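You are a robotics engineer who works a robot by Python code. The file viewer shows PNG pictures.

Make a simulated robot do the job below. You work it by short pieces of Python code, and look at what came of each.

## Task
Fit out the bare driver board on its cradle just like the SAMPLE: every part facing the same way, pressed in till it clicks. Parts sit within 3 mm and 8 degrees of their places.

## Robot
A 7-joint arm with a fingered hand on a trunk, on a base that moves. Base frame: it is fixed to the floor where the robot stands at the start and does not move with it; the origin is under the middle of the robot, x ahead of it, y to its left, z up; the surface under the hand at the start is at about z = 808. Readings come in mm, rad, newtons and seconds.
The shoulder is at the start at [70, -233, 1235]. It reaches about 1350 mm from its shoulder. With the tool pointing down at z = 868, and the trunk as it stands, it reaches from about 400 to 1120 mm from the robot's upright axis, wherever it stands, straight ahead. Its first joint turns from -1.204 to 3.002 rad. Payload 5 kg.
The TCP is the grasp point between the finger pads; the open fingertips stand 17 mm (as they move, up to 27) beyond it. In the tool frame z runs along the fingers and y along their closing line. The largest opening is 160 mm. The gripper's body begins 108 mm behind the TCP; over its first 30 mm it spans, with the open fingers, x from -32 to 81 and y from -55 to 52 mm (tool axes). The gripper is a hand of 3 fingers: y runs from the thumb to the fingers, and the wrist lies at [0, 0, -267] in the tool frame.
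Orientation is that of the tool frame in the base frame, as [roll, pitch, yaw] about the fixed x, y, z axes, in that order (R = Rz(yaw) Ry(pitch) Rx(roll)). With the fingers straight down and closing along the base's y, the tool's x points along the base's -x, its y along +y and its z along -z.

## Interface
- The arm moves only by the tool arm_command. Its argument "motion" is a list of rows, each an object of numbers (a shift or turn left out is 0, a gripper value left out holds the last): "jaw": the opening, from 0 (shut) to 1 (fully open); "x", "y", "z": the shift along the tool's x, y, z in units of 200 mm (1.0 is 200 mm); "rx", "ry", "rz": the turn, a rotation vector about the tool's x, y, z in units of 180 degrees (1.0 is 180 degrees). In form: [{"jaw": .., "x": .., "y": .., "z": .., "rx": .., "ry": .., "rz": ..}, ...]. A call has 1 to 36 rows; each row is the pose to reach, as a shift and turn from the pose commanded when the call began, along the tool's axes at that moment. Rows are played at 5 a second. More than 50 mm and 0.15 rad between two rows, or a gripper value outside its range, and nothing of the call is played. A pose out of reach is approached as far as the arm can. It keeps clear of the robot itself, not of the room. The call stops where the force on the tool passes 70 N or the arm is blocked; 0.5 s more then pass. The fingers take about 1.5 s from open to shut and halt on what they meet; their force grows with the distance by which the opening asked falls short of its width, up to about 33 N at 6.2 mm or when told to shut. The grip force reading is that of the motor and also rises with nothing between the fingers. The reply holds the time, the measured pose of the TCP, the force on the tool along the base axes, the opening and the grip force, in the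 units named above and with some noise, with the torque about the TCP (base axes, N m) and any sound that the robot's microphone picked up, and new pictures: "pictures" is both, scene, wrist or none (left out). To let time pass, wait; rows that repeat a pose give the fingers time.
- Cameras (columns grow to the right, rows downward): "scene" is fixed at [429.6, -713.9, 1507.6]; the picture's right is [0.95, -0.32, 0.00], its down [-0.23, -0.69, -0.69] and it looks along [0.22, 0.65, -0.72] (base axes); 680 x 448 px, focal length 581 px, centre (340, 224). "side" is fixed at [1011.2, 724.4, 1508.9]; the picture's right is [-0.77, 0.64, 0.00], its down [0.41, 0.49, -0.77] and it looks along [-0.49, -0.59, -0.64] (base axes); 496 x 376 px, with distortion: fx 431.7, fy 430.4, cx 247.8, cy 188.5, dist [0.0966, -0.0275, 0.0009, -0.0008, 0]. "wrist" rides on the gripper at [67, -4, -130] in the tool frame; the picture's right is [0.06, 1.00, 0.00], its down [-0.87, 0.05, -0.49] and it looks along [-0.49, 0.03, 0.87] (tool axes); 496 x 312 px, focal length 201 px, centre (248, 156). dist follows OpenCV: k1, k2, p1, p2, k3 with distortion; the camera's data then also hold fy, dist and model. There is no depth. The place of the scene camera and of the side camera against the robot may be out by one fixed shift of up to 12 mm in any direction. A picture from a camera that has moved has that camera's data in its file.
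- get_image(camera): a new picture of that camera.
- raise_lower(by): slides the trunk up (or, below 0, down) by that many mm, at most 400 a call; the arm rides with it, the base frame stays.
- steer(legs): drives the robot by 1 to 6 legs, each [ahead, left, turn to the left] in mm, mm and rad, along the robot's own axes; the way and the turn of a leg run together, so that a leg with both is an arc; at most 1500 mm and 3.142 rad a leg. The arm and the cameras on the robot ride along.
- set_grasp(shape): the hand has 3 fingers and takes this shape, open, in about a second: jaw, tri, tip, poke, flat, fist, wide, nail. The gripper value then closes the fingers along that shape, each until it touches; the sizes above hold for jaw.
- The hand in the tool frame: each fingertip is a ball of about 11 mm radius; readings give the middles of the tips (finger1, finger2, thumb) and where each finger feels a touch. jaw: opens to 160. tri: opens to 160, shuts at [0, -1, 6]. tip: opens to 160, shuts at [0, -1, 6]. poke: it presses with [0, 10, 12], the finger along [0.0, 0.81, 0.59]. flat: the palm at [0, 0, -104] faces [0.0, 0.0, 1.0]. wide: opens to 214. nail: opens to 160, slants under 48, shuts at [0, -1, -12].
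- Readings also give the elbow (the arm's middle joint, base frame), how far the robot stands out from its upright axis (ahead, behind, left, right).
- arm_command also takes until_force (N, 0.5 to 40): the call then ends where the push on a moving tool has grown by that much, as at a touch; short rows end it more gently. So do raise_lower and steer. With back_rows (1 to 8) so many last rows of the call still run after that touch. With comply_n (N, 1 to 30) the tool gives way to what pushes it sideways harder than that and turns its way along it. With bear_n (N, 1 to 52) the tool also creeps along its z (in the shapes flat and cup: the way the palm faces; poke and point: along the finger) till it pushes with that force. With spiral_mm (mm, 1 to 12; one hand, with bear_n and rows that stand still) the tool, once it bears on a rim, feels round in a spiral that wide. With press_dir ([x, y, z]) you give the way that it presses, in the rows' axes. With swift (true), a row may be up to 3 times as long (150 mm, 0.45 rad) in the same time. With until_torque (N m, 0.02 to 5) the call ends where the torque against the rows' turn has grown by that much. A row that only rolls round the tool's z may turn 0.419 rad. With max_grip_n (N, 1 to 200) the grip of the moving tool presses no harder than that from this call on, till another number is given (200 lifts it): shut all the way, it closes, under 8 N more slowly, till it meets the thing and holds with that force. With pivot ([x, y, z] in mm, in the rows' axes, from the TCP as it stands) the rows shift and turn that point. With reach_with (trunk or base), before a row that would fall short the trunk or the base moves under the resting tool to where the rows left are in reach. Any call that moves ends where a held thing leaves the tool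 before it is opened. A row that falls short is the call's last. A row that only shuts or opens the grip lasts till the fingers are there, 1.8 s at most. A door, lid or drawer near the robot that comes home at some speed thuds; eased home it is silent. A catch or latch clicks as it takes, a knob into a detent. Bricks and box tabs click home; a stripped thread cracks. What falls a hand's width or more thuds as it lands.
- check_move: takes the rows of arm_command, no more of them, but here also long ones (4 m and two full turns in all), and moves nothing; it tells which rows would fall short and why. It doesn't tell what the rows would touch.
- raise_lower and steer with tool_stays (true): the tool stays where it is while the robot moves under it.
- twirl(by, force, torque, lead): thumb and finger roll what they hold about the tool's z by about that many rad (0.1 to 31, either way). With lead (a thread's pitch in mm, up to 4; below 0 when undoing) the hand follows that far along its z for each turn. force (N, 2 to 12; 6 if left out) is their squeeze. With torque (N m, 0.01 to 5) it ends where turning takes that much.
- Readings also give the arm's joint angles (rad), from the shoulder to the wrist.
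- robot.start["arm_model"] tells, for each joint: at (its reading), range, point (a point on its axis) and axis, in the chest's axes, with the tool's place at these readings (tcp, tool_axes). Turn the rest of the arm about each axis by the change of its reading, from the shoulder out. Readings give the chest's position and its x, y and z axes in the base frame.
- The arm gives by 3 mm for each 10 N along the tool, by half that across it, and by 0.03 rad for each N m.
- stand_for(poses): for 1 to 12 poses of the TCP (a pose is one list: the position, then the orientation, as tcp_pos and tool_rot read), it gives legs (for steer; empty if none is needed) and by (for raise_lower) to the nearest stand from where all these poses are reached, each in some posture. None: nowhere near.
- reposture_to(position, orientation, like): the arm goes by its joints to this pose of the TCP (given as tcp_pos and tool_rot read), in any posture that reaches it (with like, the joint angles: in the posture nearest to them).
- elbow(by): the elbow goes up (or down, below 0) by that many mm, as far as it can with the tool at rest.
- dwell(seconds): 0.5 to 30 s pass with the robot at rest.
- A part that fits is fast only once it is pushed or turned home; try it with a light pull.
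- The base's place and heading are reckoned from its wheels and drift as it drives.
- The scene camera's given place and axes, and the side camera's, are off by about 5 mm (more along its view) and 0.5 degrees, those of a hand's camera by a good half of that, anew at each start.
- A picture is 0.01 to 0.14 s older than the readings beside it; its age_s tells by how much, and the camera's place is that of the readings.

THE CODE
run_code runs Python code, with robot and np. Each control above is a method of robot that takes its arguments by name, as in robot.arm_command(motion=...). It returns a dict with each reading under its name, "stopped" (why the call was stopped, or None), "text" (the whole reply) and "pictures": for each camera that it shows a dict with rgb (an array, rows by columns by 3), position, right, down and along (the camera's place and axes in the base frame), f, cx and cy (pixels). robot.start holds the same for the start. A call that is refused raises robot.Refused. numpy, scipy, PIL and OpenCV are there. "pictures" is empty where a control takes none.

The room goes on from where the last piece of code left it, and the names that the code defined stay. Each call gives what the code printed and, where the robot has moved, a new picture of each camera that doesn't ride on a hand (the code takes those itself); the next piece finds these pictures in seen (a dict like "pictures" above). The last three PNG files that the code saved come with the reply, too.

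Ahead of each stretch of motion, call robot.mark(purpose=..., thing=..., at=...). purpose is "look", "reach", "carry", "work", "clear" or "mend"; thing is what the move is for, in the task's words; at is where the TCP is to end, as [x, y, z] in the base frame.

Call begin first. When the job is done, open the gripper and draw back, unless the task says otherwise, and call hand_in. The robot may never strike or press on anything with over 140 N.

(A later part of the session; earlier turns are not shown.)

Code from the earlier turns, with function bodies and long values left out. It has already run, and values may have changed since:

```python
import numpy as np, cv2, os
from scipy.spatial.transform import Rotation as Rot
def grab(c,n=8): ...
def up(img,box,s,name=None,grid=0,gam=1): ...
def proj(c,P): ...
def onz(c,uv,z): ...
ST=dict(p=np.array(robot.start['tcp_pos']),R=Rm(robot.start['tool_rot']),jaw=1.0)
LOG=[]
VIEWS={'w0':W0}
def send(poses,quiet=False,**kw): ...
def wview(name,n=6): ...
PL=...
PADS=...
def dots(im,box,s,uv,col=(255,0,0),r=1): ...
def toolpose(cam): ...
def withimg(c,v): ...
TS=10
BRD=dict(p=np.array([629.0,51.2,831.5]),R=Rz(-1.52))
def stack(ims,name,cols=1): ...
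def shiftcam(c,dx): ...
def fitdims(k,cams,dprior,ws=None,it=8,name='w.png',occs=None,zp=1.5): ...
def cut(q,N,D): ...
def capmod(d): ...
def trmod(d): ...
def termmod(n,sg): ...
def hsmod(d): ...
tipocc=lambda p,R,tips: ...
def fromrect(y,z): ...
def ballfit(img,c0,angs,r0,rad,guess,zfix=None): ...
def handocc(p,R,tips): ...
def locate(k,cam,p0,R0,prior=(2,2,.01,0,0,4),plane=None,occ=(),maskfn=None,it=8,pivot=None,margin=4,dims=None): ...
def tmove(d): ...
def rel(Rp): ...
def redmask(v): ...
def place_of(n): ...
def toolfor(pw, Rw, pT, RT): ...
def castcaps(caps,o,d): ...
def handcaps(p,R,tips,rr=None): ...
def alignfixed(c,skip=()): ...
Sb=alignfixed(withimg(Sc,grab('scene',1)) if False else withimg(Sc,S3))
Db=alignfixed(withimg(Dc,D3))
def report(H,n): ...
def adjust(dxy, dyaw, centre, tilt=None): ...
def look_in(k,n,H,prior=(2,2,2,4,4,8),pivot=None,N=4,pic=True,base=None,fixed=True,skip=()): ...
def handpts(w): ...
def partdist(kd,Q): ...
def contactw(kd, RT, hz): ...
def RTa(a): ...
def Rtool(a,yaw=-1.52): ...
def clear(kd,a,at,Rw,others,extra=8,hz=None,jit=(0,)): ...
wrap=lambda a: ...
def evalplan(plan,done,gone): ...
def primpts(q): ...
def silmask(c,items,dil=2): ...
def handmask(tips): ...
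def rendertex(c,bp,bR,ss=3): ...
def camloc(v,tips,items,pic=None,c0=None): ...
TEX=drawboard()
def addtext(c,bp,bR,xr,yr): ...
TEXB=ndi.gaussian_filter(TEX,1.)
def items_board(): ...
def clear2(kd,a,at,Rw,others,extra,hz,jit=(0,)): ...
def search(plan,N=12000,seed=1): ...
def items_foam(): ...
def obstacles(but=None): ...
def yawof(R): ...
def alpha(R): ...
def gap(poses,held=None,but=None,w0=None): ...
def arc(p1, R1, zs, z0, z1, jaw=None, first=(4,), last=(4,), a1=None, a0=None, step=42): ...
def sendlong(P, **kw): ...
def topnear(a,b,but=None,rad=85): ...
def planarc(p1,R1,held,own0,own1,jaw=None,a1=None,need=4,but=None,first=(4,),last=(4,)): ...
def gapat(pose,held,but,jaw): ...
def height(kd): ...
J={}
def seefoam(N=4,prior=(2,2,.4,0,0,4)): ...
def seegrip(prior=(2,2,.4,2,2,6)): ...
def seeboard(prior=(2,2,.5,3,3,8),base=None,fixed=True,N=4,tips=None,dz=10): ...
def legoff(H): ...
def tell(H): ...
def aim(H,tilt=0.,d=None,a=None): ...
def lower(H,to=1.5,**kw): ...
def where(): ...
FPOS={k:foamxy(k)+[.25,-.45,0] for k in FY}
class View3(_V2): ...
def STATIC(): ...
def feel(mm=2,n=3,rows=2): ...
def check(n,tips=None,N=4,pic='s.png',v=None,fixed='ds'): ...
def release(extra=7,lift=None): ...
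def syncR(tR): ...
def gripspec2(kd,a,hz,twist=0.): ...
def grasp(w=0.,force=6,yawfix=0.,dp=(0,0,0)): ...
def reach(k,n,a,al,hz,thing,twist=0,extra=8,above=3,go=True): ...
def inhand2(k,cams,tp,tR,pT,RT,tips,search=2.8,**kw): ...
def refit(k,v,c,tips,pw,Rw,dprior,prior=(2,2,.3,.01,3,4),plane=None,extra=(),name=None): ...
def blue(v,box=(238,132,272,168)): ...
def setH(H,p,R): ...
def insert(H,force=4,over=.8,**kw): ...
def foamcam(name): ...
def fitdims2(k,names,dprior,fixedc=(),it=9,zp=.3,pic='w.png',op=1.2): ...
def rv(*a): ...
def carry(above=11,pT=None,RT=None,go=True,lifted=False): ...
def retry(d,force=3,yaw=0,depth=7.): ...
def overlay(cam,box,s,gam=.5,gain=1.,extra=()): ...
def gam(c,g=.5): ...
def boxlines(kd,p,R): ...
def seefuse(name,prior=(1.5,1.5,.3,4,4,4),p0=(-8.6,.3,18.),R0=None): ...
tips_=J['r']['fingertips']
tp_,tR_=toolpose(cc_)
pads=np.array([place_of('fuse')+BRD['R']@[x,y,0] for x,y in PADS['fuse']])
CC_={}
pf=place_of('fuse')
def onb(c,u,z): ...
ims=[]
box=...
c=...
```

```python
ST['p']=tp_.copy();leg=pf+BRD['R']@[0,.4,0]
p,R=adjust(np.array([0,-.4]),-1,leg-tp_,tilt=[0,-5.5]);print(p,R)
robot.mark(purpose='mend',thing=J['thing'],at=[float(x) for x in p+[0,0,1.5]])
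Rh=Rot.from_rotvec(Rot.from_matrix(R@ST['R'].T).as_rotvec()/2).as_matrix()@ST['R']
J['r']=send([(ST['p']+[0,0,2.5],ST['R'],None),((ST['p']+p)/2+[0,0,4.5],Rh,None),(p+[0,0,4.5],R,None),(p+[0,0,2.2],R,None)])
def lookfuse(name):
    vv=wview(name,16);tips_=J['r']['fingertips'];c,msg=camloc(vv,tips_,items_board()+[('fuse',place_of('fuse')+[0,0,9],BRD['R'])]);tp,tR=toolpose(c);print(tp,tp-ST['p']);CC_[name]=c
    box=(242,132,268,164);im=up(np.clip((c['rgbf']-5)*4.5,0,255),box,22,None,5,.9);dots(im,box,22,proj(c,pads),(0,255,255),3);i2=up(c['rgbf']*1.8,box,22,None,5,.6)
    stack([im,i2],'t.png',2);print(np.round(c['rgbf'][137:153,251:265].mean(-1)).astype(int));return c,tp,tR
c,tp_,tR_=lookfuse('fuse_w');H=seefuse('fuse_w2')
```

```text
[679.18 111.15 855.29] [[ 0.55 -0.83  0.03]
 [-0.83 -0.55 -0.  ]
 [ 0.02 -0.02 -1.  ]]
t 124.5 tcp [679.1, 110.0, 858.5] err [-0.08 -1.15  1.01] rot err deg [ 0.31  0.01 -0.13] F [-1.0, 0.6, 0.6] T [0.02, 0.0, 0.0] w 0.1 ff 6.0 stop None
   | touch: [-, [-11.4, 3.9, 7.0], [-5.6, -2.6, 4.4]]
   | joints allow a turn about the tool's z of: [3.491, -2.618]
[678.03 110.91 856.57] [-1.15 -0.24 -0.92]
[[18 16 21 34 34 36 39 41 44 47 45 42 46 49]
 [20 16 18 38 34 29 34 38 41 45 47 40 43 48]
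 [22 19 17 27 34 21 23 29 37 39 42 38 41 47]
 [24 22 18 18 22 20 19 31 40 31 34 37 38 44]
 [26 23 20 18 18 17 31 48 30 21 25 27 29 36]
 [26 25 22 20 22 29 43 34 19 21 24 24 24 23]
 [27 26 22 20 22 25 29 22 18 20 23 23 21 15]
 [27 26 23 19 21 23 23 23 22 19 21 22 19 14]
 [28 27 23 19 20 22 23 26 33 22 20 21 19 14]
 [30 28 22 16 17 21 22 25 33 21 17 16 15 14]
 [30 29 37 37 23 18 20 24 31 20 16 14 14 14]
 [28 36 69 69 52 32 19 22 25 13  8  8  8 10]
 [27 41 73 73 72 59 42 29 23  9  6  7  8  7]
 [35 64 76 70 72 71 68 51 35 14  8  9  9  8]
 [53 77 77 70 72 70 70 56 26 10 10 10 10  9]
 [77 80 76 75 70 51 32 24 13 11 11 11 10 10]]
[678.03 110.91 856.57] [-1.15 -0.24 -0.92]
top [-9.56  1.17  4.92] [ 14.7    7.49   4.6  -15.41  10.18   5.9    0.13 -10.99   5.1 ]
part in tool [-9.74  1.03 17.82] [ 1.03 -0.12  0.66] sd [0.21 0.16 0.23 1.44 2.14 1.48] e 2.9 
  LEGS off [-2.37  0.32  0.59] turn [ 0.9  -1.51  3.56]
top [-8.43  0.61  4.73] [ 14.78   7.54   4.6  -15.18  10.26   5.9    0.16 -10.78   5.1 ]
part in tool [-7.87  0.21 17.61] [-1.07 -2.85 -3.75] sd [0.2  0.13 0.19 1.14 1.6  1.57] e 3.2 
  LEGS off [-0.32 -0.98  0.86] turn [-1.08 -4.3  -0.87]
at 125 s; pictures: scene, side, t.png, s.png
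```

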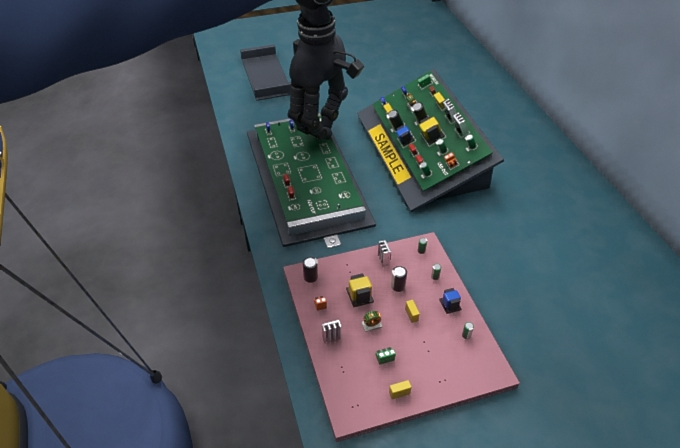

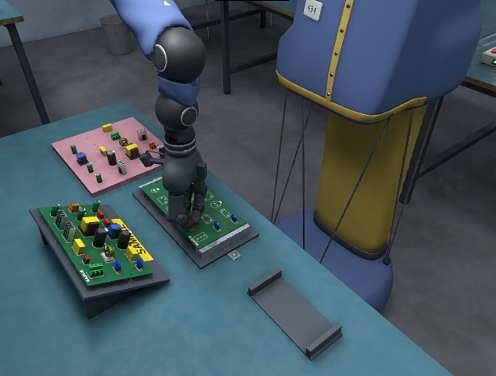

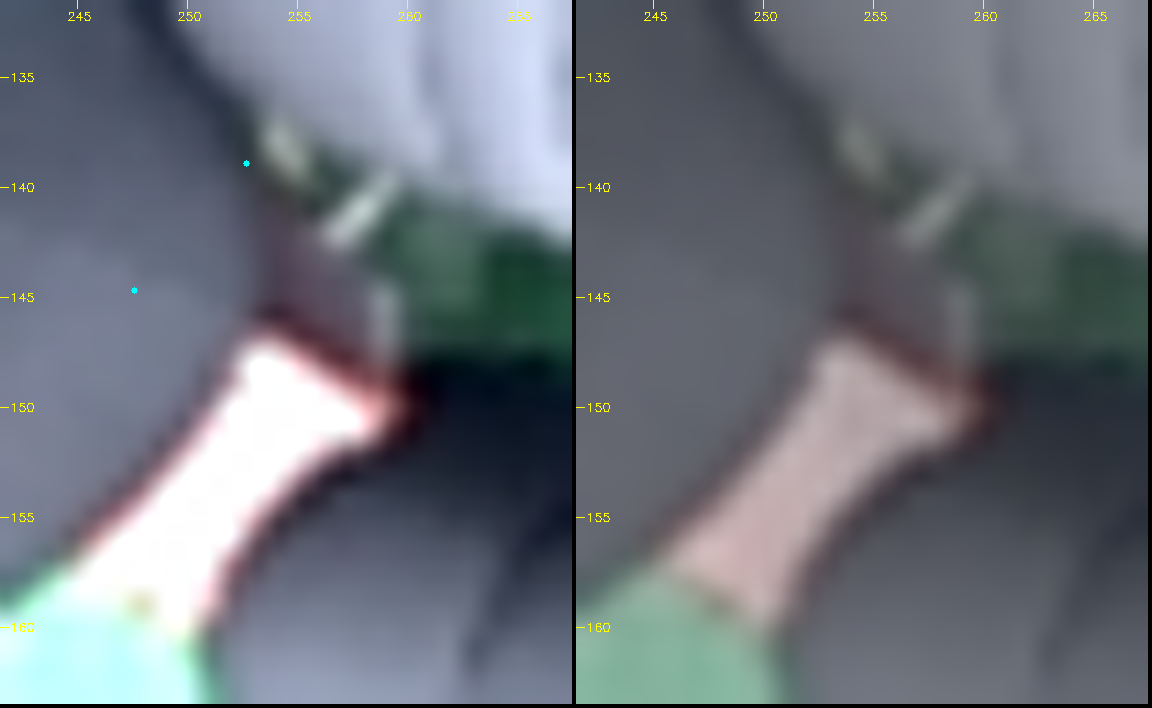

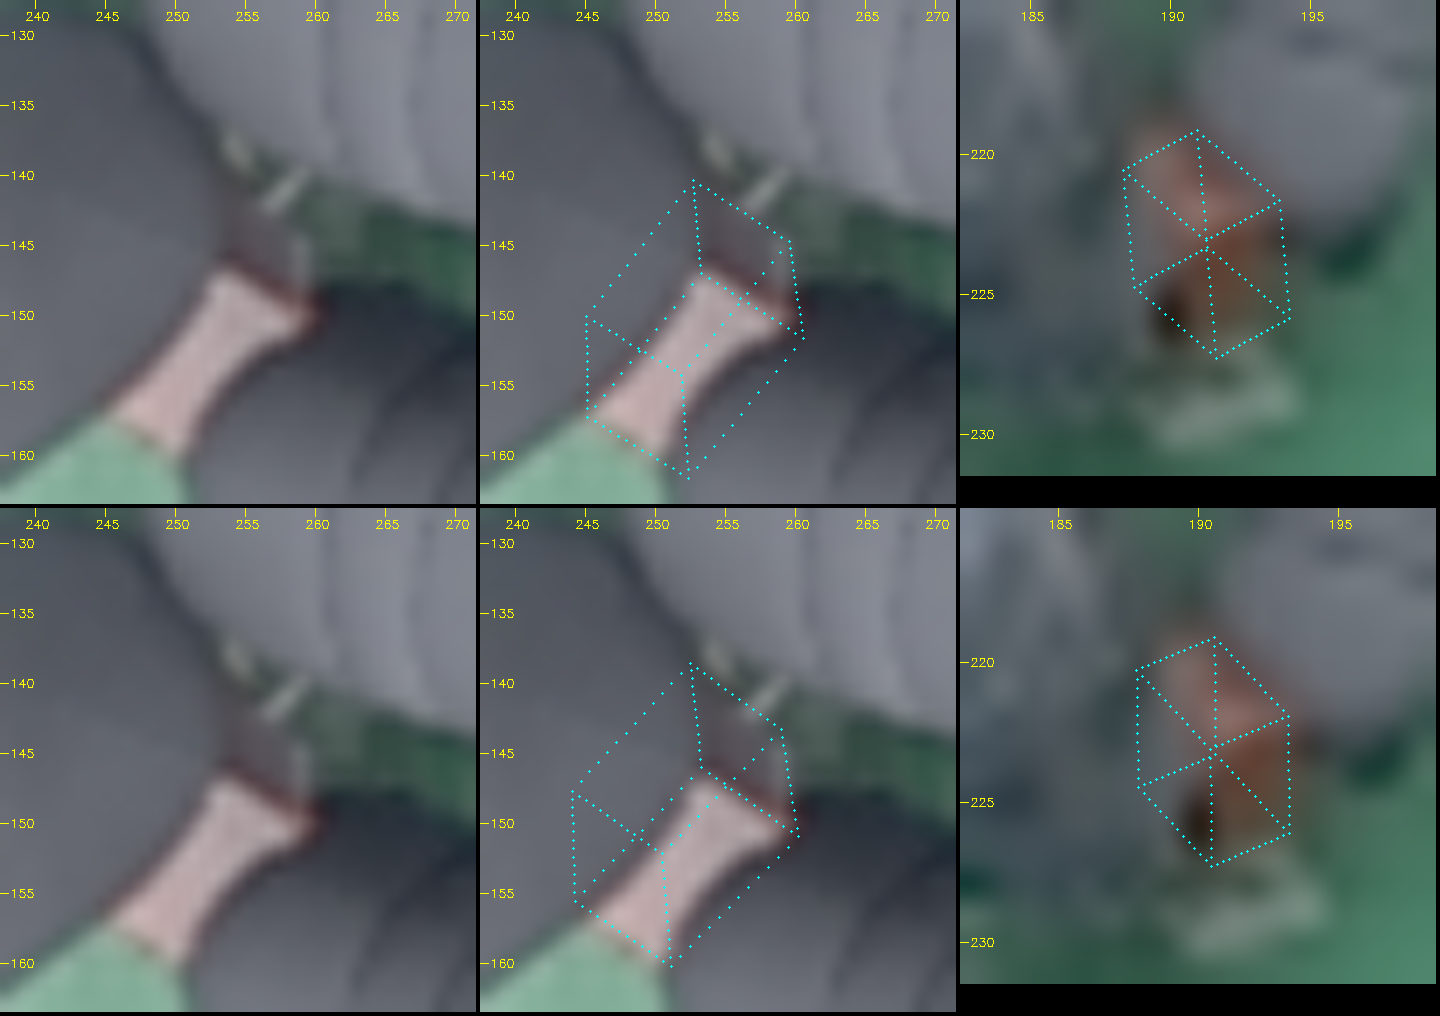

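```python
c=CC_['fuse_w']
for zb in (7.1,7.6):
  for nm,u,z in [('C1',(260.2,150.5),zb+12.9),('edge',(253.8,146.3),zb+12.9),('far1',(245.2,157.4),zb+12.9),('far2',(250,160.3),zb+12.9),('B1',(259.4,144.6),zb),('Bedge',(256.3,142.5),zb)]:
    print(zb,nm,np.round(onb(c,u,z),2))
for u in [(259,139.7),(256.7,142.2),(254.3,138.3)]:print(np.round(onb(c,u,0),2))
# bare print around the footprint from the board texture
import dis
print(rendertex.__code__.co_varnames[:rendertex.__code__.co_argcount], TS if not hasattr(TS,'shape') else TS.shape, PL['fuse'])
```

```text
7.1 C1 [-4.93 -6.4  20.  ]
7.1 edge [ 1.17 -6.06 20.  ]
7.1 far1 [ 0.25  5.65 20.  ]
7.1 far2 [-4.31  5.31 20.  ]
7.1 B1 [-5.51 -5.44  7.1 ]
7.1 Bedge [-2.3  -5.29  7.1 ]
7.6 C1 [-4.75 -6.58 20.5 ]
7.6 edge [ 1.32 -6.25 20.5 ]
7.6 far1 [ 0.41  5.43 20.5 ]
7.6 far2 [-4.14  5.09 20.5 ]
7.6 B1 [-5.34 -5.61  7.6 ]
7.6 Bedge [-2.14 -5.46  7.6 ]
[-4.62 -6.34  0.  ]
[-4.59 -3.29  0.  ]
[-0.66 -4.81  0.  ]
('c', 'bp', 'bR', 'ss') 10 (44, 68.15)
at 125 s; pictures: none, as the robot has not moved
```

```python
ST['p']=tp_.copy();leg0=pf+BRD['R']@[-2.05,.45,.8];legT=tR_.T@(leg0-tp_)
p,R=adjust(np.array([2.05,-.45]),-2.,leg0-tp_)
J['r']=send([((ST['p']+p)/2,R,None),(p,R,None)])
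c,tp_,tR_=lookfuse('fuse_v');print('legs',BRD['R'].T@(tp_+tR_@legT-pf));ST['p']=tp_.copy()
for nm,u,z in [('C1',(260.2,150.5),20.2),('B1',(259.4,144.6),7.3)]:print(nm,np.round(onb(c,u,z),2))
```

```text
t 125.1 tcp [680.0, 111.1, 857.7] err [0.21 0.87 1.13] rot err deg [ 0.39 -0.02 -0.3 ] F [-0.1, -0.5, -0.2] T [0.02, 0.01, -0.01] w 0.1 ff 6.3 stop None
   | touch: [-, [-10.7, 3.8, 6.3], [-6.1, -1.5, 5.4]]
   | joints allow a turn about the tool's z of: [3.491, -2.793]
[679.47 111.02 856.89] [-0.33  0.79  0.32]
[[19 15 17 39 34 36 38 41 43 46 45 42 45 48]
 [21 17 38 77 42 29 34 38 41 45 46 40 42 47]
 [23 19 22 36 22 34 30 29 34 39 43 38 40 46]
 [26 23 19 16 24 41 29 17 20 31 40 38 38 43]
 [27 25 21 21 28 34 22 15 25 41 32 27 29 35]
 [28 26 23 21 23 26 28 23 32 29 24 24 23 22]
 [28 27 24 21 22 25 27 29 30 21 22 23 21 14]
 [29 28 24 21 22 24 25 26 23 18 21 22 19 13]
 [30 28 23 20 22 23 24 27 32 22 21 21 19 14]
 [32 30 23 21 20 22 23 25 32 21 16 17 16 14]
 [31 30 39 42 28 20 21 24 31 19 15 14 14 12]
 [29 37 71 74 57 36 21 21 25 13  6  6  7  8]
 [28 44 79 79 75 64 44 28 22  8  4  6  5  7]
 [36 67 79 75 76 74 71 52 32 12  6  7  6  7]
 [54 79 80 74 76 73 73 58 26  8  8  8  8  8]
 [79 82 79 78 74 53 34 25 12  9 10 10  9  9]]
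legs [-0.34  0.86  1.14]
C1 [-3.51 -5.88 20.2 ]
B1 [-4.05 -4.87  7.3 ]
at 125 s; pictures: scene, side, t.png
```

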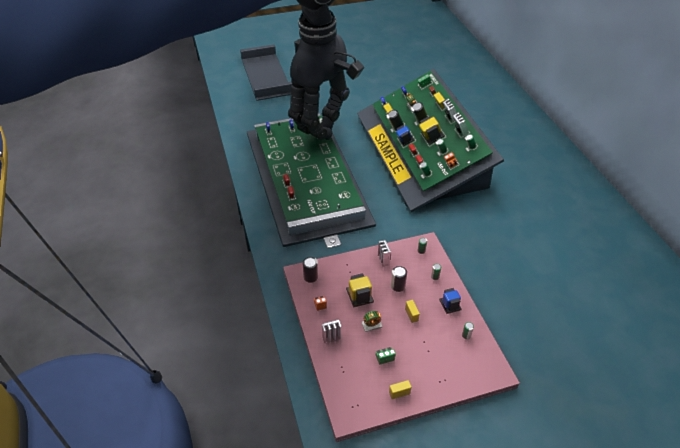

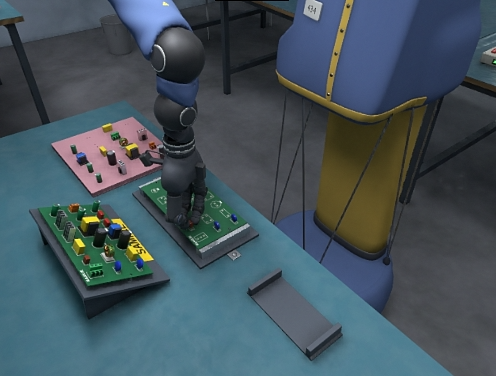

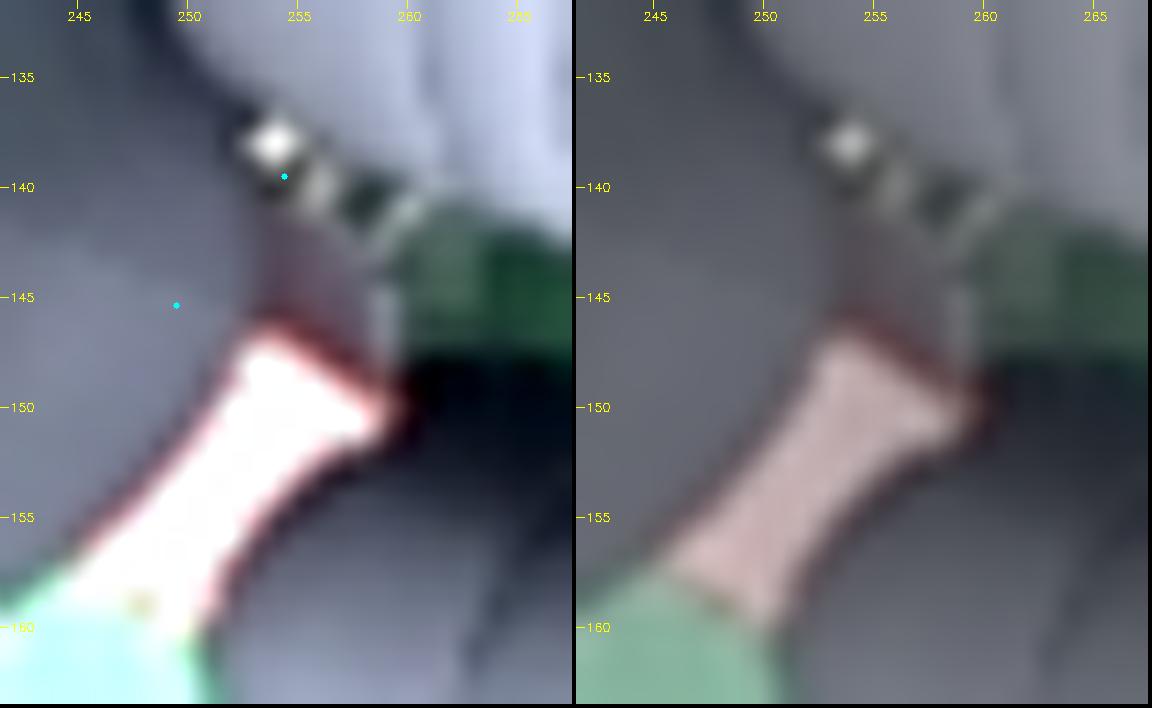

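```python
p=ST['p']+[.35,-1.2,-.8]
J['r']=send([((ST['p']+p)/2,ST['R'],None),(p,ST['R'],None)])
def legs(legT,name='tmp'):
    vv=wview(name,4);c,msg=camloc(vv,J['r']['fingertips'],items_board()+[(J['n'],place_of(J['n'])+[0,0,8],BRD['R'])]);tp,tR=toolpose(c);print('tool',tp,'err',tp-ST['p']);ST['p']=tp.copy()
    d=BRD['R'].T@(tp+tR@legT-place_of(J['n']));print('legs',d);return d
d=legs(legT)
```

```text
t 125.8 tcp [681.2, 108.4, 856.7] err [ 1.38 -1.42  0.61] rot err deg [ 0.26 -0.04 -0.19] F [-0.4, 0.0, 0.3] T [0.02, -0.03, -0.05] w 0.1 ff 5.6 stop None
   | touch: [-, [-11.1, 4.2, 6.0], [-5.5, -2.2, 5.0]]
   | joints allow a turn about the tool's z of: [3.491, -2.793]
tool [680.19 108.82 855.8 ] err [ 0.37 -1.   -0.28]
legs [ 0.45 -1.32  0.06]
at 126 s; pictures: scene, side
```

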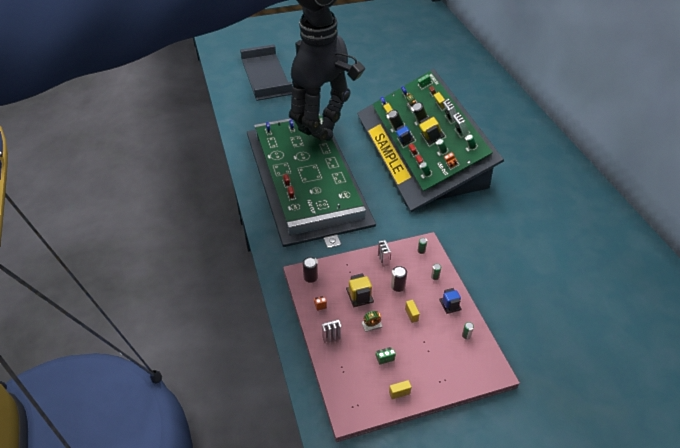

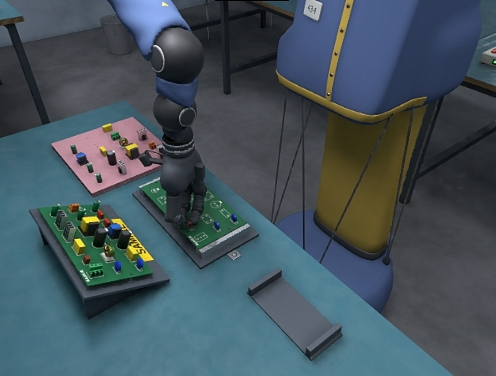

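```python
keyq=[k for k in LOG[-1][2] if 'joint' in k];print(keyq)
Q=np.array([r[keyq[0]] for s,kw,r in LOG])
for j in range(7):
    best=[]
    for d in np.arange(.0013,.006,.000002):
        z=np.exp(2j*np.pi*np.unique(Q[:,j])/d).mean();best.append((abs(z),d,np.angle(z)))
    best.sort(reverse=True);print(j,len(np.unique(Q[:,j])),np.round(best[0],6),np.round([b for b in best if abs(b[1]-best[0][1])>1e-4][0],6))
for s,kw,r in LOG[-8:]:print(r['time_s'],np.round(s['p'],2),r[keyq[0]])
print(robot.start['arm_model'])
```

```text
['joint angles', "joints allow a turn about the tool's z of"]
0 42 [ 0.63  0.   -2.48] [ 0.63  0.   -2.73]
1 39 [ 0.6   0.   -0.29] [0.45 0.   0.42]
2 40 [0.51 0.   0.5 ] [0.5  0.   0.83]
3 42 [ 0.56  0.   -0.88] [ 0.49  0.   -2.44]
4 37 [ 0.59  0.   -2.15] [0.59 0.   1.52]
5 41 [0.54 0.   0.34] [ 0.54  0.   -0.26]
6 45 [0.59 0.   0.09] [0.55 0.   0.27]
118.9 [679.21 111.21 854.46] [1.855, 0.138, -1.983, 1.759, -1.155, 0.265, -0.6]
119.6 [681.22 110.69 858.45] [1.857, 0.141, -1.983, 1.759, -1.157, 0.269, -0.604]
121.2 [681.31 111.45 848.13] [1.848, 0.141, -1.977, 1.751, -1.159, 0.271, -0.579]
122.1 [681.11 111.6  855.11] [1.85, 0.145, -1.977, 1.752, -1.159, 0.271, -0.579]
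123.4 [681.23 111.58 848.  ] [1.848, 0.145, -1.976, 1.752, -1.159, 0.269, -0.581]
124.5 [679.18 111.15 857.49] [1.862, 0.147, -1.974, 1.822, -1.159, 0.161, -0.496]
125.1 [679.79 110.23 856.57] [1.859, 0.147, -1.97, 1.817, -1.162, 0.162, -0.464]
125.8 [679.82 109.82 856.09] [1.857, 0.15, -1.972, 1.817, -1.162, 0.159, -0.466]
{'at': [2.15967, 0.58242, -1.82579, 1.96419, -1.46119, 0.4756, 1.34478], 'range': [[-1.15192, 2.96706], [-0.40143, 2.56563], [-2.56563, 2.56563], [0.03491, 2.51327], [-1.46608, 1.46608], [-2.00713, 2.00713], [-3.00197, 3.00197]], 'point': [[64.7, -141.0, 1.3], [64.7, -229.0, 1.6], [181.3, -321.4, 80.6], [475.5, -506.5, 268.1], [623.6, -108.0, 242.9], [666.3, -118.2, 159.5], [666.7, -118.5, 104.5]], 'axis': [[0.0, -1.0, 0.0034], [0.559, -0.0028, -0.8292], [0.6925, -0.5484, 0.4687], [-0.4258, 0.2137, 0.8792], [0.8628, -0.1966, 0.4657], [0.2242, 0.9745, -0.004], [0.0077, -0.0059, -1.0]], 'slides': [False, False, False, False, False, False, False], 'tcp': [668.3, -119.7, -107.2], 'tool_axes': [[-1.0, 0.0, -0.0077], [0.0001, 1.0, -0.0059], [0.0077, -0.0059, -1.0]]}
at 126 s; pictures: none, as the robot has not moved
```

```python
for j in range(7):
    ds=np.arange(.0012,.006,.0000005);u=np.unique(Q[:,j]);z=np.exp(2j*np.pi*u[None]/ds[:,None]).mean(1)
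    o=np.argsort(-abs(z));out=[]
    for i in o:
        if all(abs(ds[i]-x[0])>2e-5 for x in out):out.append((ds[i],abs(z[i])))
        if len(out)>3:break
    print(j,[('%.6f'%a,'%.2f'%b) for a,b in out])
rr=[robot.get_image(camera='wrist') for _ in range(3)];print(rr[0].keys())
print([x.get('joint angles') for x in rr]);print(LOG[-1][2]['text'])
```

```text
0 [('0.001747', '0.63'), ('0.002340', '0.63'), ('0.002128', '0.32'), ('0.001887', '0.32')]
1 [('0.002342', '0.60'), ('0.001745', '0.59'), ('0.002420', '0.46'), ('0.001704', '0.45')]
2 [('0.002343', '0.51'), ('0.001745', '0.51'), ('0.004033', '0.31'), ('0.001330', '0.31')]
3 [('0.001745', '0.56'), ('0.002342', '0.56'), ('0.001715', '0.41'), ('0.002399', '0.41')]
4 [('0.002340', '0.59'), ('0.001747', '0.59'), ('0.002445', '0.38'), ('0.001692', '0.38')]
5 [('0.002340', '0.54'), ('0.001747', '0.54'), ('0.002743', '0.35'), ('0.001574', '0.35')]
6 [('0.002342', '0.60'), ('0.001746', '0.60'), ('0.001662', '0.34'), ('0.002512', '0.34')]
dict_keys(['stopped', 'text', 'taken', 'pictures'])
[None, None, None]
time_s: 125.8
tcp_pos: [681.2, 108.4, 856.7]
tool_rot: [-3.119, -0.015, -1.026]
ft_force: [-0.4, 0.0, 0.3]
wrist_torque: [0.02, -0.03, -0.05]
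grip_width: 0.1
finger_force: 5.6
shape: tip
fingertips: [[14.9, 7.6, 4.6], [-14.4, 11.0, 5.9], [-0.3, -10.1, 5.1]]
touch: [-, [-11.1, 4.2, 6.0], [-5.5, -2.2, 5.0]]
joint angles: [1.857, 0.15, -1.972, 1.817, -1.162, 0.159, -0.466]
elbow: [611.8, -283.1, 1380.8]
joints allow a turn about the tool's z of: [3.491, -2.793]
trunk travel left (down, up): [-625.0, 315.0]
robot x, y, heading: [0.3, 0.4, -0.002]
stands out: [745.0, 280.0, 280.0, 367.0]
chest position: [5.9, -1.7, 1235.5]
chest axes: [[1.0, 0.0, -0.0049], [0.0, 1.0, 0.0017], [0.0049, -0.0017, 1.0]]
at 126 s; pictures: none, as the robot has not moved
```

```python
AM=robot.start['arm_model'];DQ=np.pi/1800
def FK(q,chest,axes):
    T=np.eye(3);t=np.zeros(3)
    for j in range(7):
        Rj=Rot.from_rotvec(np.array(AM['axis'][j])/np.linalg.norm(AM['axis'][j])*(q[j]-AM['at'][j])).as_matrix();pj=np.array(AM['point'][j])
        t=t+T@(pj-Rj@pj);T=T@Rj
    A=np.array(axes).T
    return np.array(chest)+A@(T@np.array(AM['tcp'])+t),A@T@np.array(AM['tool_axes']).T
meas=[(681.2,110.03,857.03),(681.46,112.7,855.06),(681.43,111.73,855.2),(681.57,111.59,854.73),(678.03,110.91,856.57),(679.47,111.02,856.89),(680.19,108.82,855.8)]
for (s,kw,r),m in zip(LOG[-7:],meas):
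    q=np.round(np.array(r['joint angles'])/DQ)*DQ;p,R=FK(q,LOG[-1][2]['chest position'],LOG[-1][2]['chest axes']);print(np.round(q/DQ).astype(int),np.round(p,2),np.round(np.array(m)-p,2),np.round(np.array(r['tcp_pos'])-m,2))
q=np.round(np.array(LOG[-1][2]['joint angles'])/DQ)*DQ;ch,ax=LOG[-1][2]['chest position'],LOG[-1][2]['chest axes']
for j in range(7):print(j,np.round(FK(q+DQ*np.eye(7)[j],ch,ax)[0]-FK(q,ch,ax)[0],2))
```

```text
[ 1064    81 -1136  1008  -663   154  -346] [677.01 113.83 861.69] [ 4.19 -3.8  -4.66] [0.2  0.87 1.07]
[ 1059    81 -1133  1003  -664   155  -332] [677.9  116.35 859.5 ] [ 3.56 -3.65 -4.44] [-0.56  0.    0.84]
[ 1060    83 -1133  1004  -664   155  -332] [678.75 114.6  860.72] [ 2.68 -2.87 -5.52] [ 1.17 -0.13  0.5 ]
[ 1059    83 -1132  1004  -664   154  -333] [678.49 115.52 860.35] [ 3.08 -3.93 -5.62] [ 1.23 -0.19  0.57]
[ 1067    84 -1131  1044  -664    92  -284] [674.3  113.85 861.96] [ 3.73 -2.94 -5.39] [ 1.07 -0.91  1.93]
[ 1065    84 -1129  1041  -666    93  -266] [675.39 114.67 861.85] [ 4.08 -3.65 -4.96] [0.53 0.08 0.81]
[ 1064    86 -1130  1041  -666    91  -267] [676.89 112.16 860.44] [ 3.3  -3.34 -4.64] [ 1.01 -0.42  0.9 ]
0 [0.65 0.   1.06]
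1 [ 0.57 -0.83  0.17]
2 [-0.07  0.92  0.73]
3 [-0.97 -0.08 -0.18]
4 [-0.05  0.62 -0.  ]
5 [-0.46 -0.04 -0.01]
6 [-0.  0. -0.]
at 126 s; pictures: none, as the robot has not moved
```

```python
p=ST['p']+[-.3,.9,-.3]
J['r']=send([(p,ST['R'],None)])
d=legs(legT)
robot.mark(purpose='work',thing=J['thing'],at=[float(x) for x in ST['p']-[0,0,6.5]])
r=feel(2.5,2.5);print(r['text']);d=legs(legT)
```

```text
t 126.5 tcp [679.8, 109.6, 856.9] err [-0.09 -0.12  1.4 ] rot err deg [ 0.26 -0.04 -0.19] F [-0.4, 0.4, -0.3] T [0.0, 0.01, 0.01] w 0.1 ff 6.0 stop None
   | touch: [-, [-10.6, 3.2, 5.8], [-6.0, -2.3, 5.7]]
   | joints allow a turn about the tool's z of: [3.491, -2.793]
tool [679.92 109.68 855.73] err [ 0.03 -0.04  0.23]
legs [ 0.16 -0.46 -0.01]
t 143.5 tcp [680.1, 112.3, 855.7] err [ 0.18  2.62 -0.03] rot err deg [ 0.38  0.1  -0.25] F [-1.0, 0.8, 0.8] T [0.03, 0.06, 0.01] w 0.1 ff 6.3 stop None
   | mean force: [-0.06, -0.03, 0.81]
   | touch: [-, [-10.7, 4.4, 6.4], [-5.9, -1.8, 5.6]]
   | joints allow a turn about the tool's z of: [3.491, -2.793]
   | the tool went since the first touch: [-0.6, 1.4, -0.1]
[[14.9, 7.6, 4.6], [-14.4, 11.0, 5.9], [-0.3, -10.1, 5.1]]
time_s: 143.5
tcp_pos: [680.1, 112.3, 855.7]
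tool_rot: [-3.12, -0.012, -1.027]
ft_force: [-1.0, 0.8, 0.8]
mean force: [-0.06, -0.03, 0.81]
wrist_torque: [0.03, 0.06, 0.01]
grip_width: 0.1
finger_force: 6.3
shape: tip
fingertips: [[14.9, 7.6, 4.6], [-14.4, 11.0, 5.9], [-0.3, -10.1, 5.1]]
touch: [-, [-10.7, 4.4, 6.4], [-5.9, -1.8, 5.6]]
joint angles: [1.848, 0.15, -1.96, 1.813, -1.175, 0.154, -0.468]
elbow: [613.2, -283.4, 1373.7]
joints allow a turn about the tool's z of: [3.491, -2.793]
the tool went since the first touch: [-0.6, 1.4, -0.1]
trunk travel left (down, up): [-625.0, 315.0]
robot x, y, heading: [0.3, 0.4, -0.002]
stands out: [744.0, 280.0, 280.0, 366.0]
chest position: [5.7, -1.7, 1235.5]
chest axes: [[1.0, 0.0, -0.0048], [0.0, 1.0, 0.0017], [0.0048, -0.0017, 1.0]]
tool [679.51 111.43 855.35] err [-0.4   1.76 -0.38]
legs [-0.31  1.31 -0.38]
at 144 s; pictures: scene, side
```

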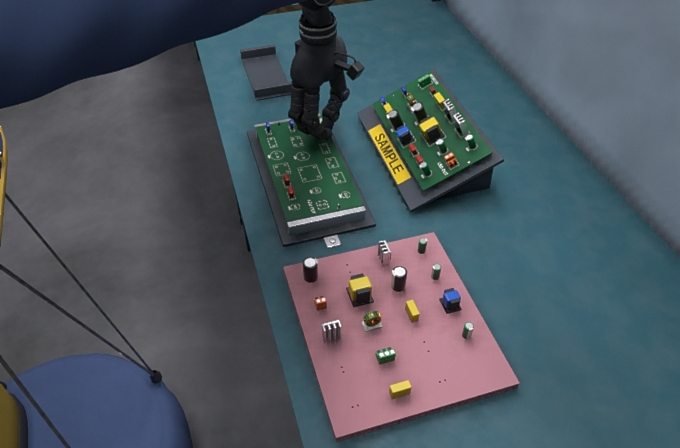

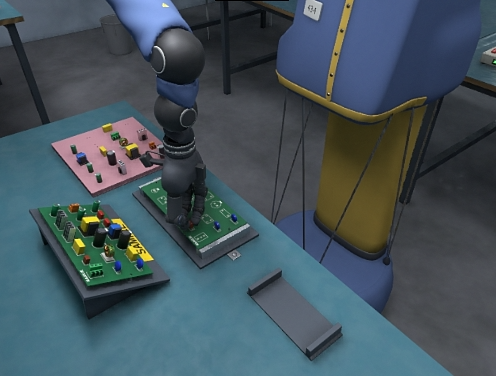

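```python
print(TEXB.shape,TEXB.dtype,TEX.shape if hasattr(TEX,'shape') else type(TEX), PL)
print({k:v for k,v in PADS.items()})
from PIL import Image
T=TEXB;Image.fromarray(np.clip(T/np.percentile(T,99.5)*255,0,255).astype(np.uint8)).resize((1300,650)).save('t.png')
ims=[]
for nm in ['fuse_f','fuse_g','fuse_l']:
    v=VIEWS[nm];print(v.keys());ims.append(up(v['rgbf']*1.2,(200,110,300,200),6,None,10,.8))
stack(ims,'s.png',3)
```

```text
(1301, 2601) float32 (1301, 2601) {'gcapA': (-44, -102.25), 'redA': (-44, -74.2), 'redB': (-44, -42.2), 'blueT': (-44, -4.2), 'bcapA': (-44, 35.9), 'yboxA': (-44, 74.2), 'discA': (-44, 108.2), 'orange': (0, -110.25), 'gcapB': (0, -74.2), 'yelT': (0, -28.2), 'bcapB': (0, 19.9), 'toroid': (0, 64.05), 'discB': (0, 104.2), 'gcapC': (44, -98.3), 'hsA': (44, -54.25), 'hsB': (44, -12.2), 'yboxB': (44, 29.9), 'fuse': (44, 68.15), 'gterm': (42, 104.35)}
{'gcap': [(0, -2.5), (0, 2.5)], 'red': [(0, -7.5), (0, 7.5)], 'blueT': [(-8, -9), (-8, 9), (8, -9), (8, 9)], 'bcap': [(0, -5), (0, 5)], 'ybox': [(0, -11.1), (0, 11.1)], 'disc': [(0, -3.75), (0, 3.75)], 'orange': [(-3.75, 0), (3.75, 0)], 'yelT': [(-12, -13), (-12, 13), (12, -13), (12, 13)], 'toroid': [(-5, -9), (-5, 9), (5, -9), (5, 9)], 'hs': [(0, -9), (0, 9), (-4.5, 0)], 'fuse': [(0, -3.5), (0, 3.5)], 'gterm': [(-7.6, 0), (0, 0), (7.6, 0)]}
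dict_keys(['position', 'right', 'down', 'along', 'f', 'cx', 'cy', 'age_s', 'rgb', 'rgbf', 'r', 'cmd', 'read'])
dict_keys(['position', 'right', 'down', 'along', 'f', 'cx', 'cy', 'age_s', 'rgb', 'rgbf', 'r', 'cmd', 'read'])
dict_keys(['position', 'right', 'down', 'along', 'f', 'cx', 'cy', 'age_s', 'rgb', 'rgbf', 'r', 'cmd', 'read'])
at 144 s; pictures: t.png, s.png
```

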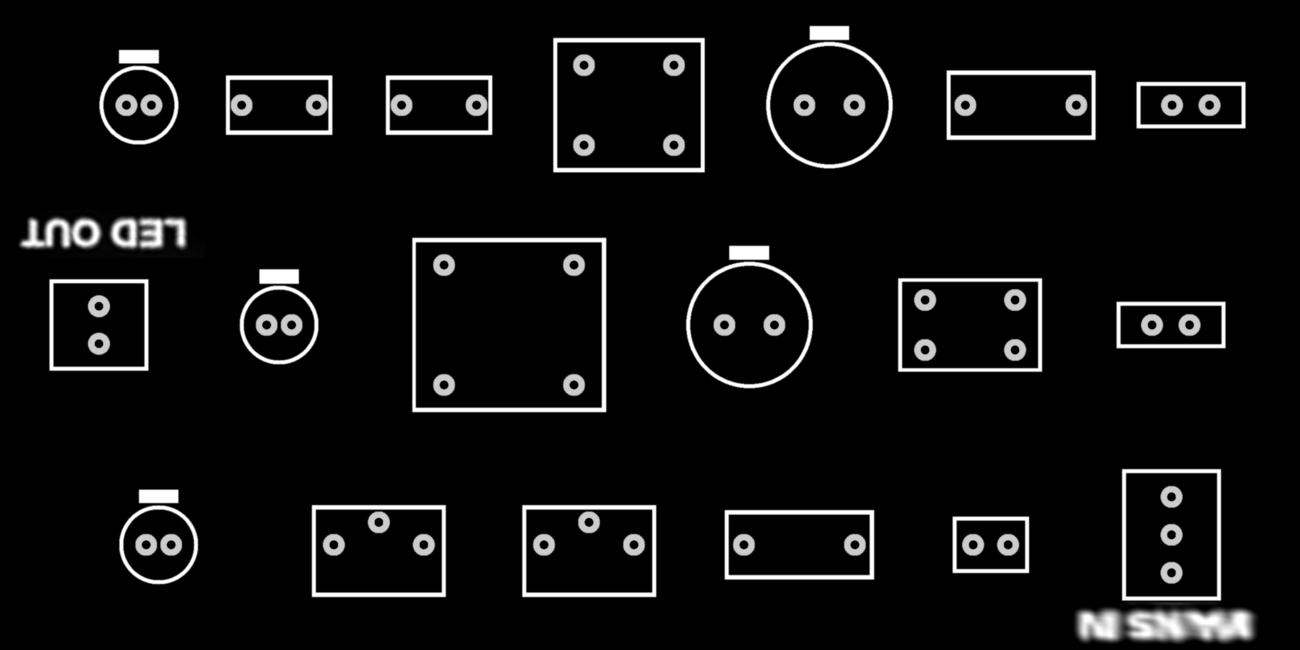

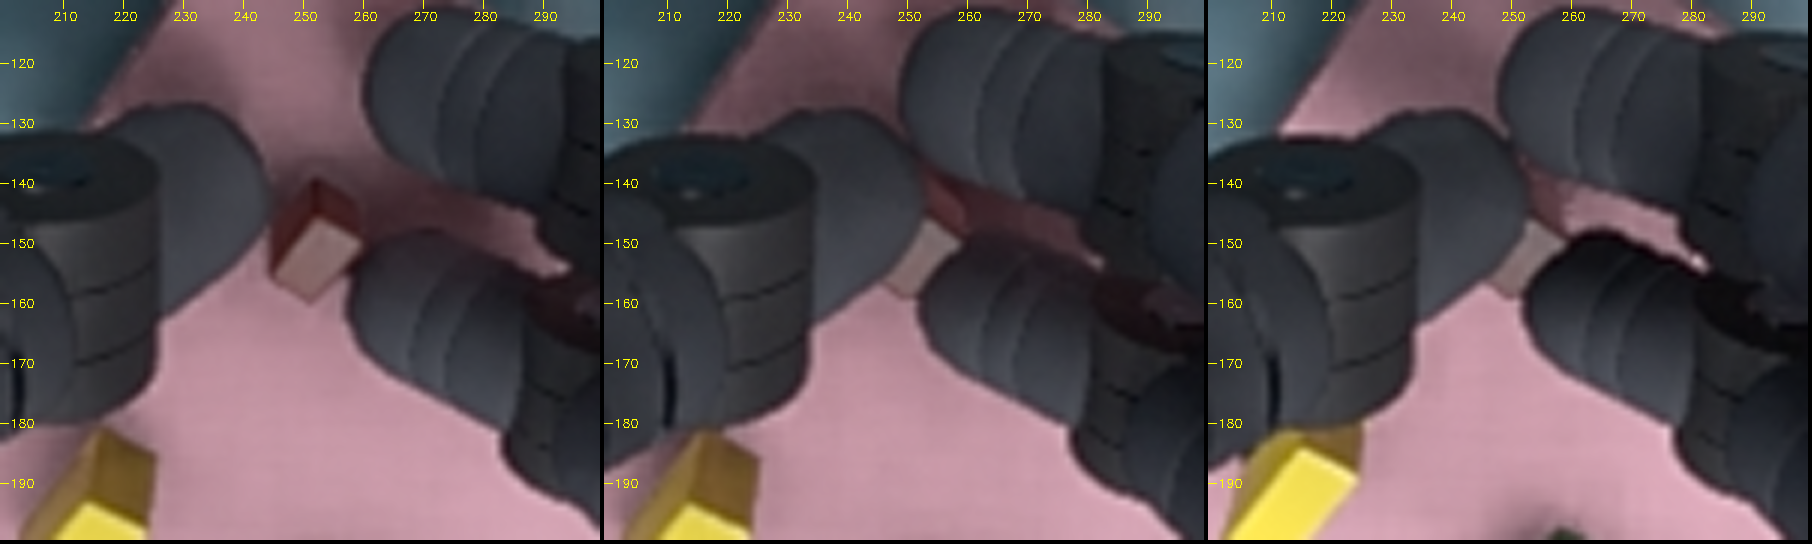

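```python
c,tp_,tR_=lookfuse('fuse_u')
Sv=withimg(Sb,grab('scene',24));Dv=withimg(Db,grab('side',24))
ims=[]
for k in ['fuse','disc1','disc2','red1']:
    u=proj(Sv,FPOS[k])[0].astype(int);box=(u[0]-10,u[1]-10,u[0]+10,u[1]+10);ims.append(up(Sv['rgbf'],box,20,None,5,1))
u=proj(Dv,pf+[0,0,8])[0].astype(int);box=(u[0]-10,u[1]-10,u[0]+10,u[1]+10);i3=up(Dv['rgbf']*1.4,box,20,None,5,.6);dots(i3,box,20,proj(Dv,pads),(0,255,255),3);ims.append(i3)
ims.append(up(Dv['rgbf']*1.2,(70,245,135,300),7,None,10,.7))
stack(ims,'s.png',3)
```

```text
[679.52 111.43 855.35] [ 0. -0.  0.]
[[18 16  9 23 47 37 35 38 41 45 43 40 43 47]
 [20 18 15 46 83 48 32 36 40 43 44 38 41 46]
 [22 20 27 50 48 42 34 28 33 38 40 36 39 45]
 [25 22 21 25 19 32 32 23 23 28 36 36 36 42]
 [27 24 21 21 30 39 30 22 20 30 42 30 25 34]
 [28 26 23 22 25 29 25 22 28 40 32 24 20 18]
 [28 27 23 21 23 25 24 26 36 28 21 21 18 11]
 [28 27 23 21 23 24 25 26 31 20 19 21 17 11]
 [29 28 23 21 22 23 24 25 28 20 20 21 17 12]
 [32 29 23 19 19 21 23 24 23 17 16 15 14 12]
 [31 29 36 36 22 19 22 23 24 18 16 14 14 13]
 [29 35 66 70 49 27 20 23 29 14  7  6  8  8]
 [27 40 68 74 73 56 37 25 22  8  5  6  6  6]
 [35 64 75 72 74 74 64 49 31 11  7  7  7  7]
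 [51 77 76 71 73 75 74 69 39 12  8  8  8  7]
 [71 79 74 75 72 67 52 35 17  9 10 10  9  9]]
at 144 s; pictures: t.png, s.png
```

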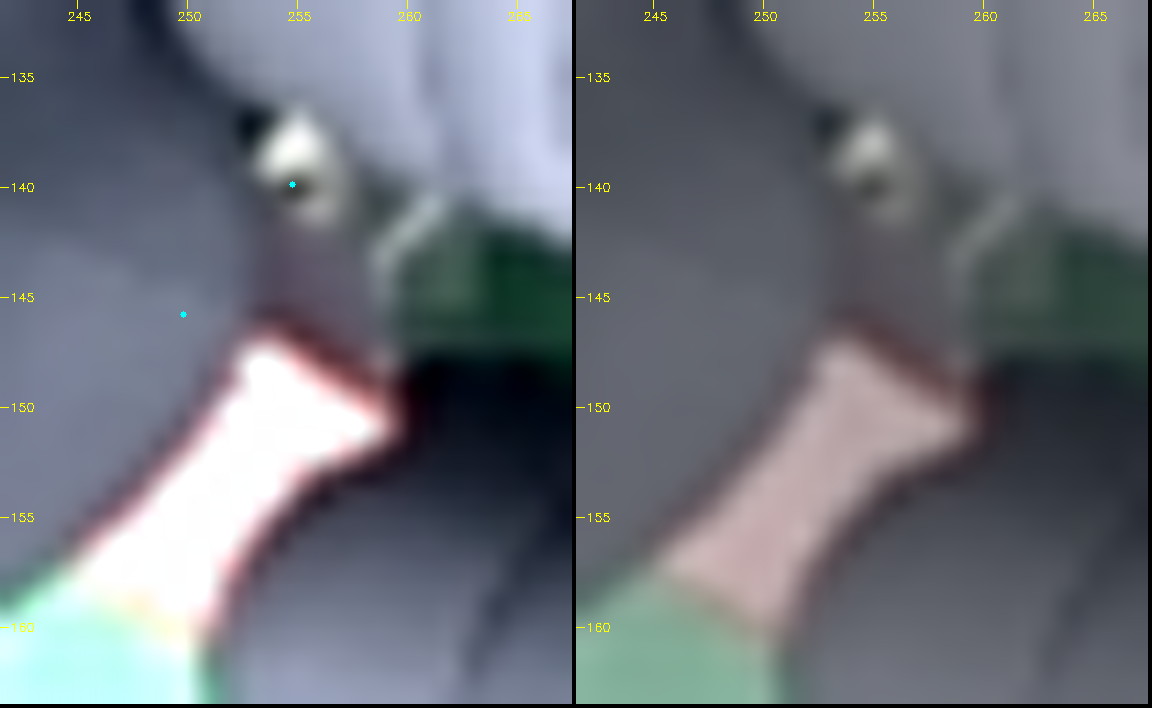

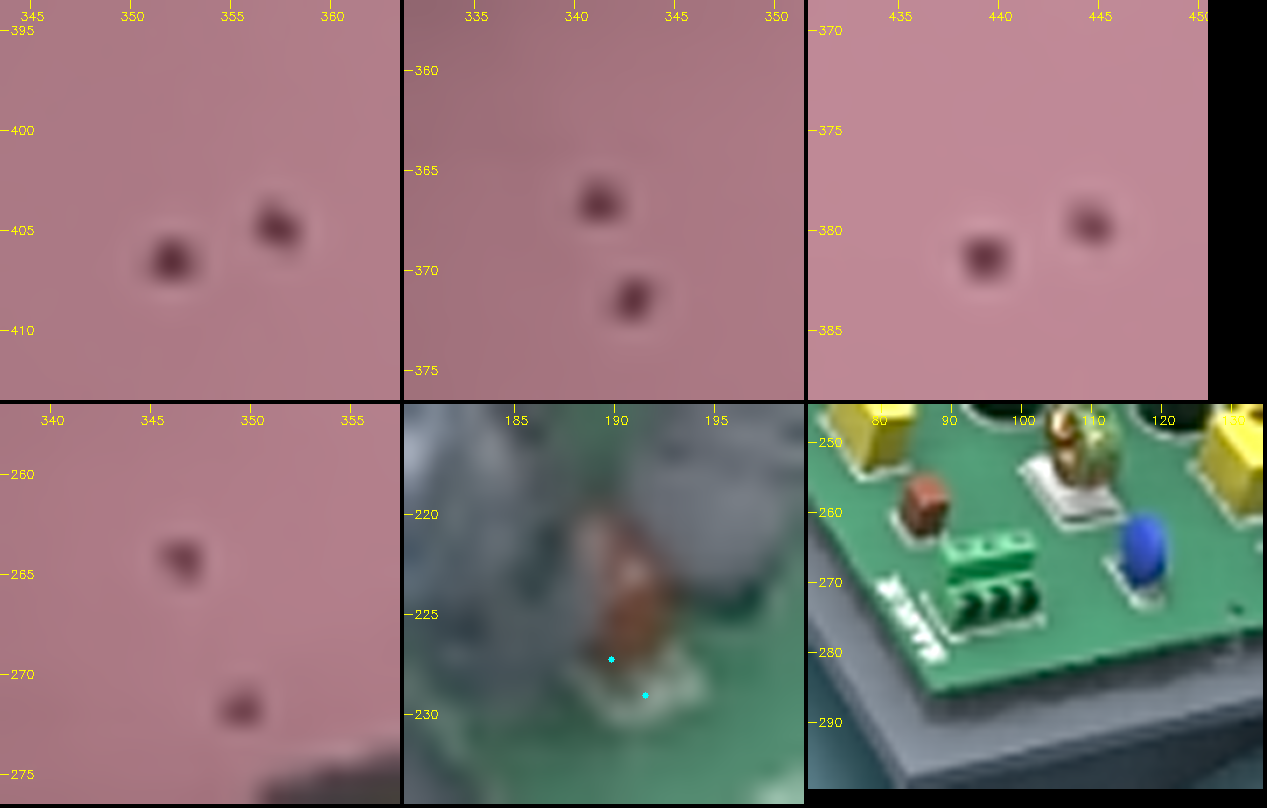

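```python
for i,(s,kw,r) in enumerate(LOG):
    if 'since the first touch' in r['text'] or 'snap' in r['text'] or 'mean force' in r['text']:
        print(i,kw,[l for l in r['text'].split('\n') if any(w in l for w in ('time_s','force','heard','touch','stopped'))]);print()
```

```text
4 {'max_grip_n': 20} ['time_s: 10.8', 'ft_force: [-0.1, -0.4, 0.3]', 'mean force: [-0.37, -0.13, 0.14]', 'finger_force: 19.8', 'touch: [[14.2, 64.1, 4.9], [-15.1, 65.0, 3.6], [0.1, -64.7, 4.7]]']

8 {} ['time_s: 20.9', 'ft_force: [1.3, 0.4, -1.3]', 'mean force: [0.02, 0.22, -0.03]', 'finger_force: 0.1']

13 {'max_grip_n': 10} ['time_s: 29.6', 'ft_force: [0.2, 0.6, 0.3]', 'mean force: [0.22, 0.18, 0.17]', 'finger_force: 10.0', 'touch: [[7.7, 7.9, 4.9], [-10.4, 6.4, 5.3], [-0.8, -1.8, 3.9]]']

17 {'until_force': 4} ['time_s: 36.5', 'ft_force: [1.6, -0.3, 0.7]', 'finger_force: 9.8', 'touch: [[6.7, 7.0, 5.2], [-10.9, 4.2, 5.5], [-3.1, -3.8, 3.5]]', 'heard: snap']

21 {'max_grip_n': 10} ['time_s: 44.9', 'ft_force: [1.4, -0.4, 0.0]', 'mean force: [0.27, 0.06, 0.32]', 'finger_force: 8.1', 'touch: [[6.3, 6.3, 5.0], [-11.5, 4.9, 6.0], [-1.8, -2.2, 5.6]]']

25 {} ['time_s: 55.5', 'ft_force: [1.0, -0.2, 0.8]', 'mean force: [0.08, 0.08, 1.31]', 'finger_force: 9.8', 'touch: [-, [-12.1, 3.0, 7.2], [-2.9, -3.2, 4.7]]', 'the tool went since the first touch: [-0.6, -0.9, -7.7]', 'heard: snap', 'stopped in row 2: it sank and bears again, or is held from two sides; the commanded pose is now the measured one']

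28 {'max_grip_n': 6} ['time_s: 61.8', 'ft_force: [0.5, 0.4, -0.7]', 'mean force: [0.06, -0.06, 0.12]', 'finger_force: 5.9', 'touch: [-, [-10.0, 4.1, 5.8], [-4.8, -0.8, 5.0]]']

31 {'until_force': 4} ['time_s: 69.7', 'ft_force: [0.1, 0.5, -0.8]', 'finger_force: 6.4', 'touch: [-, [-10.1, 3.0, 5.0], [-2.2, -1.0, 3.9]]', 'heard: snap', "stopped in row 8: the force on the tool changed by as much as was asked; the commanded pose now lies on the row's line, as far along as the tool got"]

34 {'max_grip_n': 6} ['time_s: 77.8', 'ft_force: [-0.8, 1.2, 0.3]', 'mean force: [0.25, 0.08, 0.37]', 'finger_force: 6.1', 'touch: [-, [-10.0, 4.9, 5.7], [-4.9, -2.7, 3.7]]']

36 {'until_force': 4} ['time_s: 84.8', 'ft_force: [1.1, 0.2, 3.8]', 'finger_force: 6.1', 'touch: [-, [-10.0, 3.9, 5.5], [-4.7, -2.6, 3.9]]', 'heard: snap']

40 {'max_grip_n': 6} ['time_s: 94.1', 'ft_force: [0.7, 0.5, -0.4]', 'mean force: [0.08, -0.06, 1.05]', 'finger_force: 6.3', 'touch: [-, [-9.7, 5.4, 7.9], [-6.0, -3.6, 4.8]]']

45 {} ['time_s: 118.9', 'ft_force: [-0.4, 0.9, 2.0]', 'mean force: [-0.05, -0.06, 1.22]', 'finger_force: 5.2', 'touch: [-, [-10.6, 3.6, 5.4], [-5.5, -2.0, 6.0]]', 'the tool went since the first touch: [0.4, 0.9, 0.4]']

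54 {} ['time_s: 143.5', 'ft_force: [-1.0, 0.8, 0.8]', 'mean force: [-0.06, -0.03, 0.81]', 'finger_force: 6.3', 'touch: [-, [-10.7, 4.4, 6.4], [-5.9, -1.8, 5.6]]', 'the tool went since the first touch: [-0.6, 1.4, -0.1]']
at 144 s; pictures: none, as the robot has not moved
```

```python
ST['p']=tp_.copy();p=ST['p']+[.3,-1.3,.15]
robot.mark(purpose='mend',thing=J['thing'],at=[float(x) for x in p-[0,0,6.2]])
J['r']=send([(p,ST['R'],None)])
d=legs(legT)
r=feel(2.5,6);d=legs(legT)
```

```text
t 144.0 tcp [680.9, 109.3, 857.1] err [ 1.08 -0.83  1.6 ] rot err deg [ 0.38  0.1  -0.25] F [-0.6, 0.7, 0.9] T [0.02, 0.02, 0.01] w 0.1 ff 6.0 stop None
   | touch: [-, [-11.5, 4.4, 5.5], [-5.8, -1.6, 4.4]]
   | joints allow a turn about the tool's z of: [3.491, -2.793]
tool [680.1  109.73 855.53] err [ 0.28 -0.4   0.03]
legs [ 0.32 -0.39 -0.21]
t 158.8 tcp [681.5, 107.8, 849.3] err [ 1.4  -1.93 -6.23] rot err deg [0.92 0.97 0.26] F [0.2, 0.2, 1.2] T [0.02, 0.04, -0.02] w 0.1 ff 6.2 stop stopped in row 2: it sank and bears again, or is held from two sides; the commanded pose is now the measured one
   | mean force: [-0.09, 0.05, 3.75]
   | touch: [-, [-10.7, 5.4, 6.3], [-3.9, -2.2, 4.4]]
   | joints allow a turn about the tool's z of: [3.491, -2.618]
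   | the tool went since the first touch: [0.7, -1.5, -5.7]
   | stopped in row 2: it sank and bears again, or is held from two sides; the commanded pose is now the measured one
[[14.9, 6.1, 4.9], [-15.1, 8.6, 6.0], [0.1, -8.2, 3.0]]
tool [680.96 108.7  849.1 ] err [ 0.86 -1.03 -6.43]
legs [ 0.72 -1.18 -6.45]
at 159 s; pictures: scene, side
```

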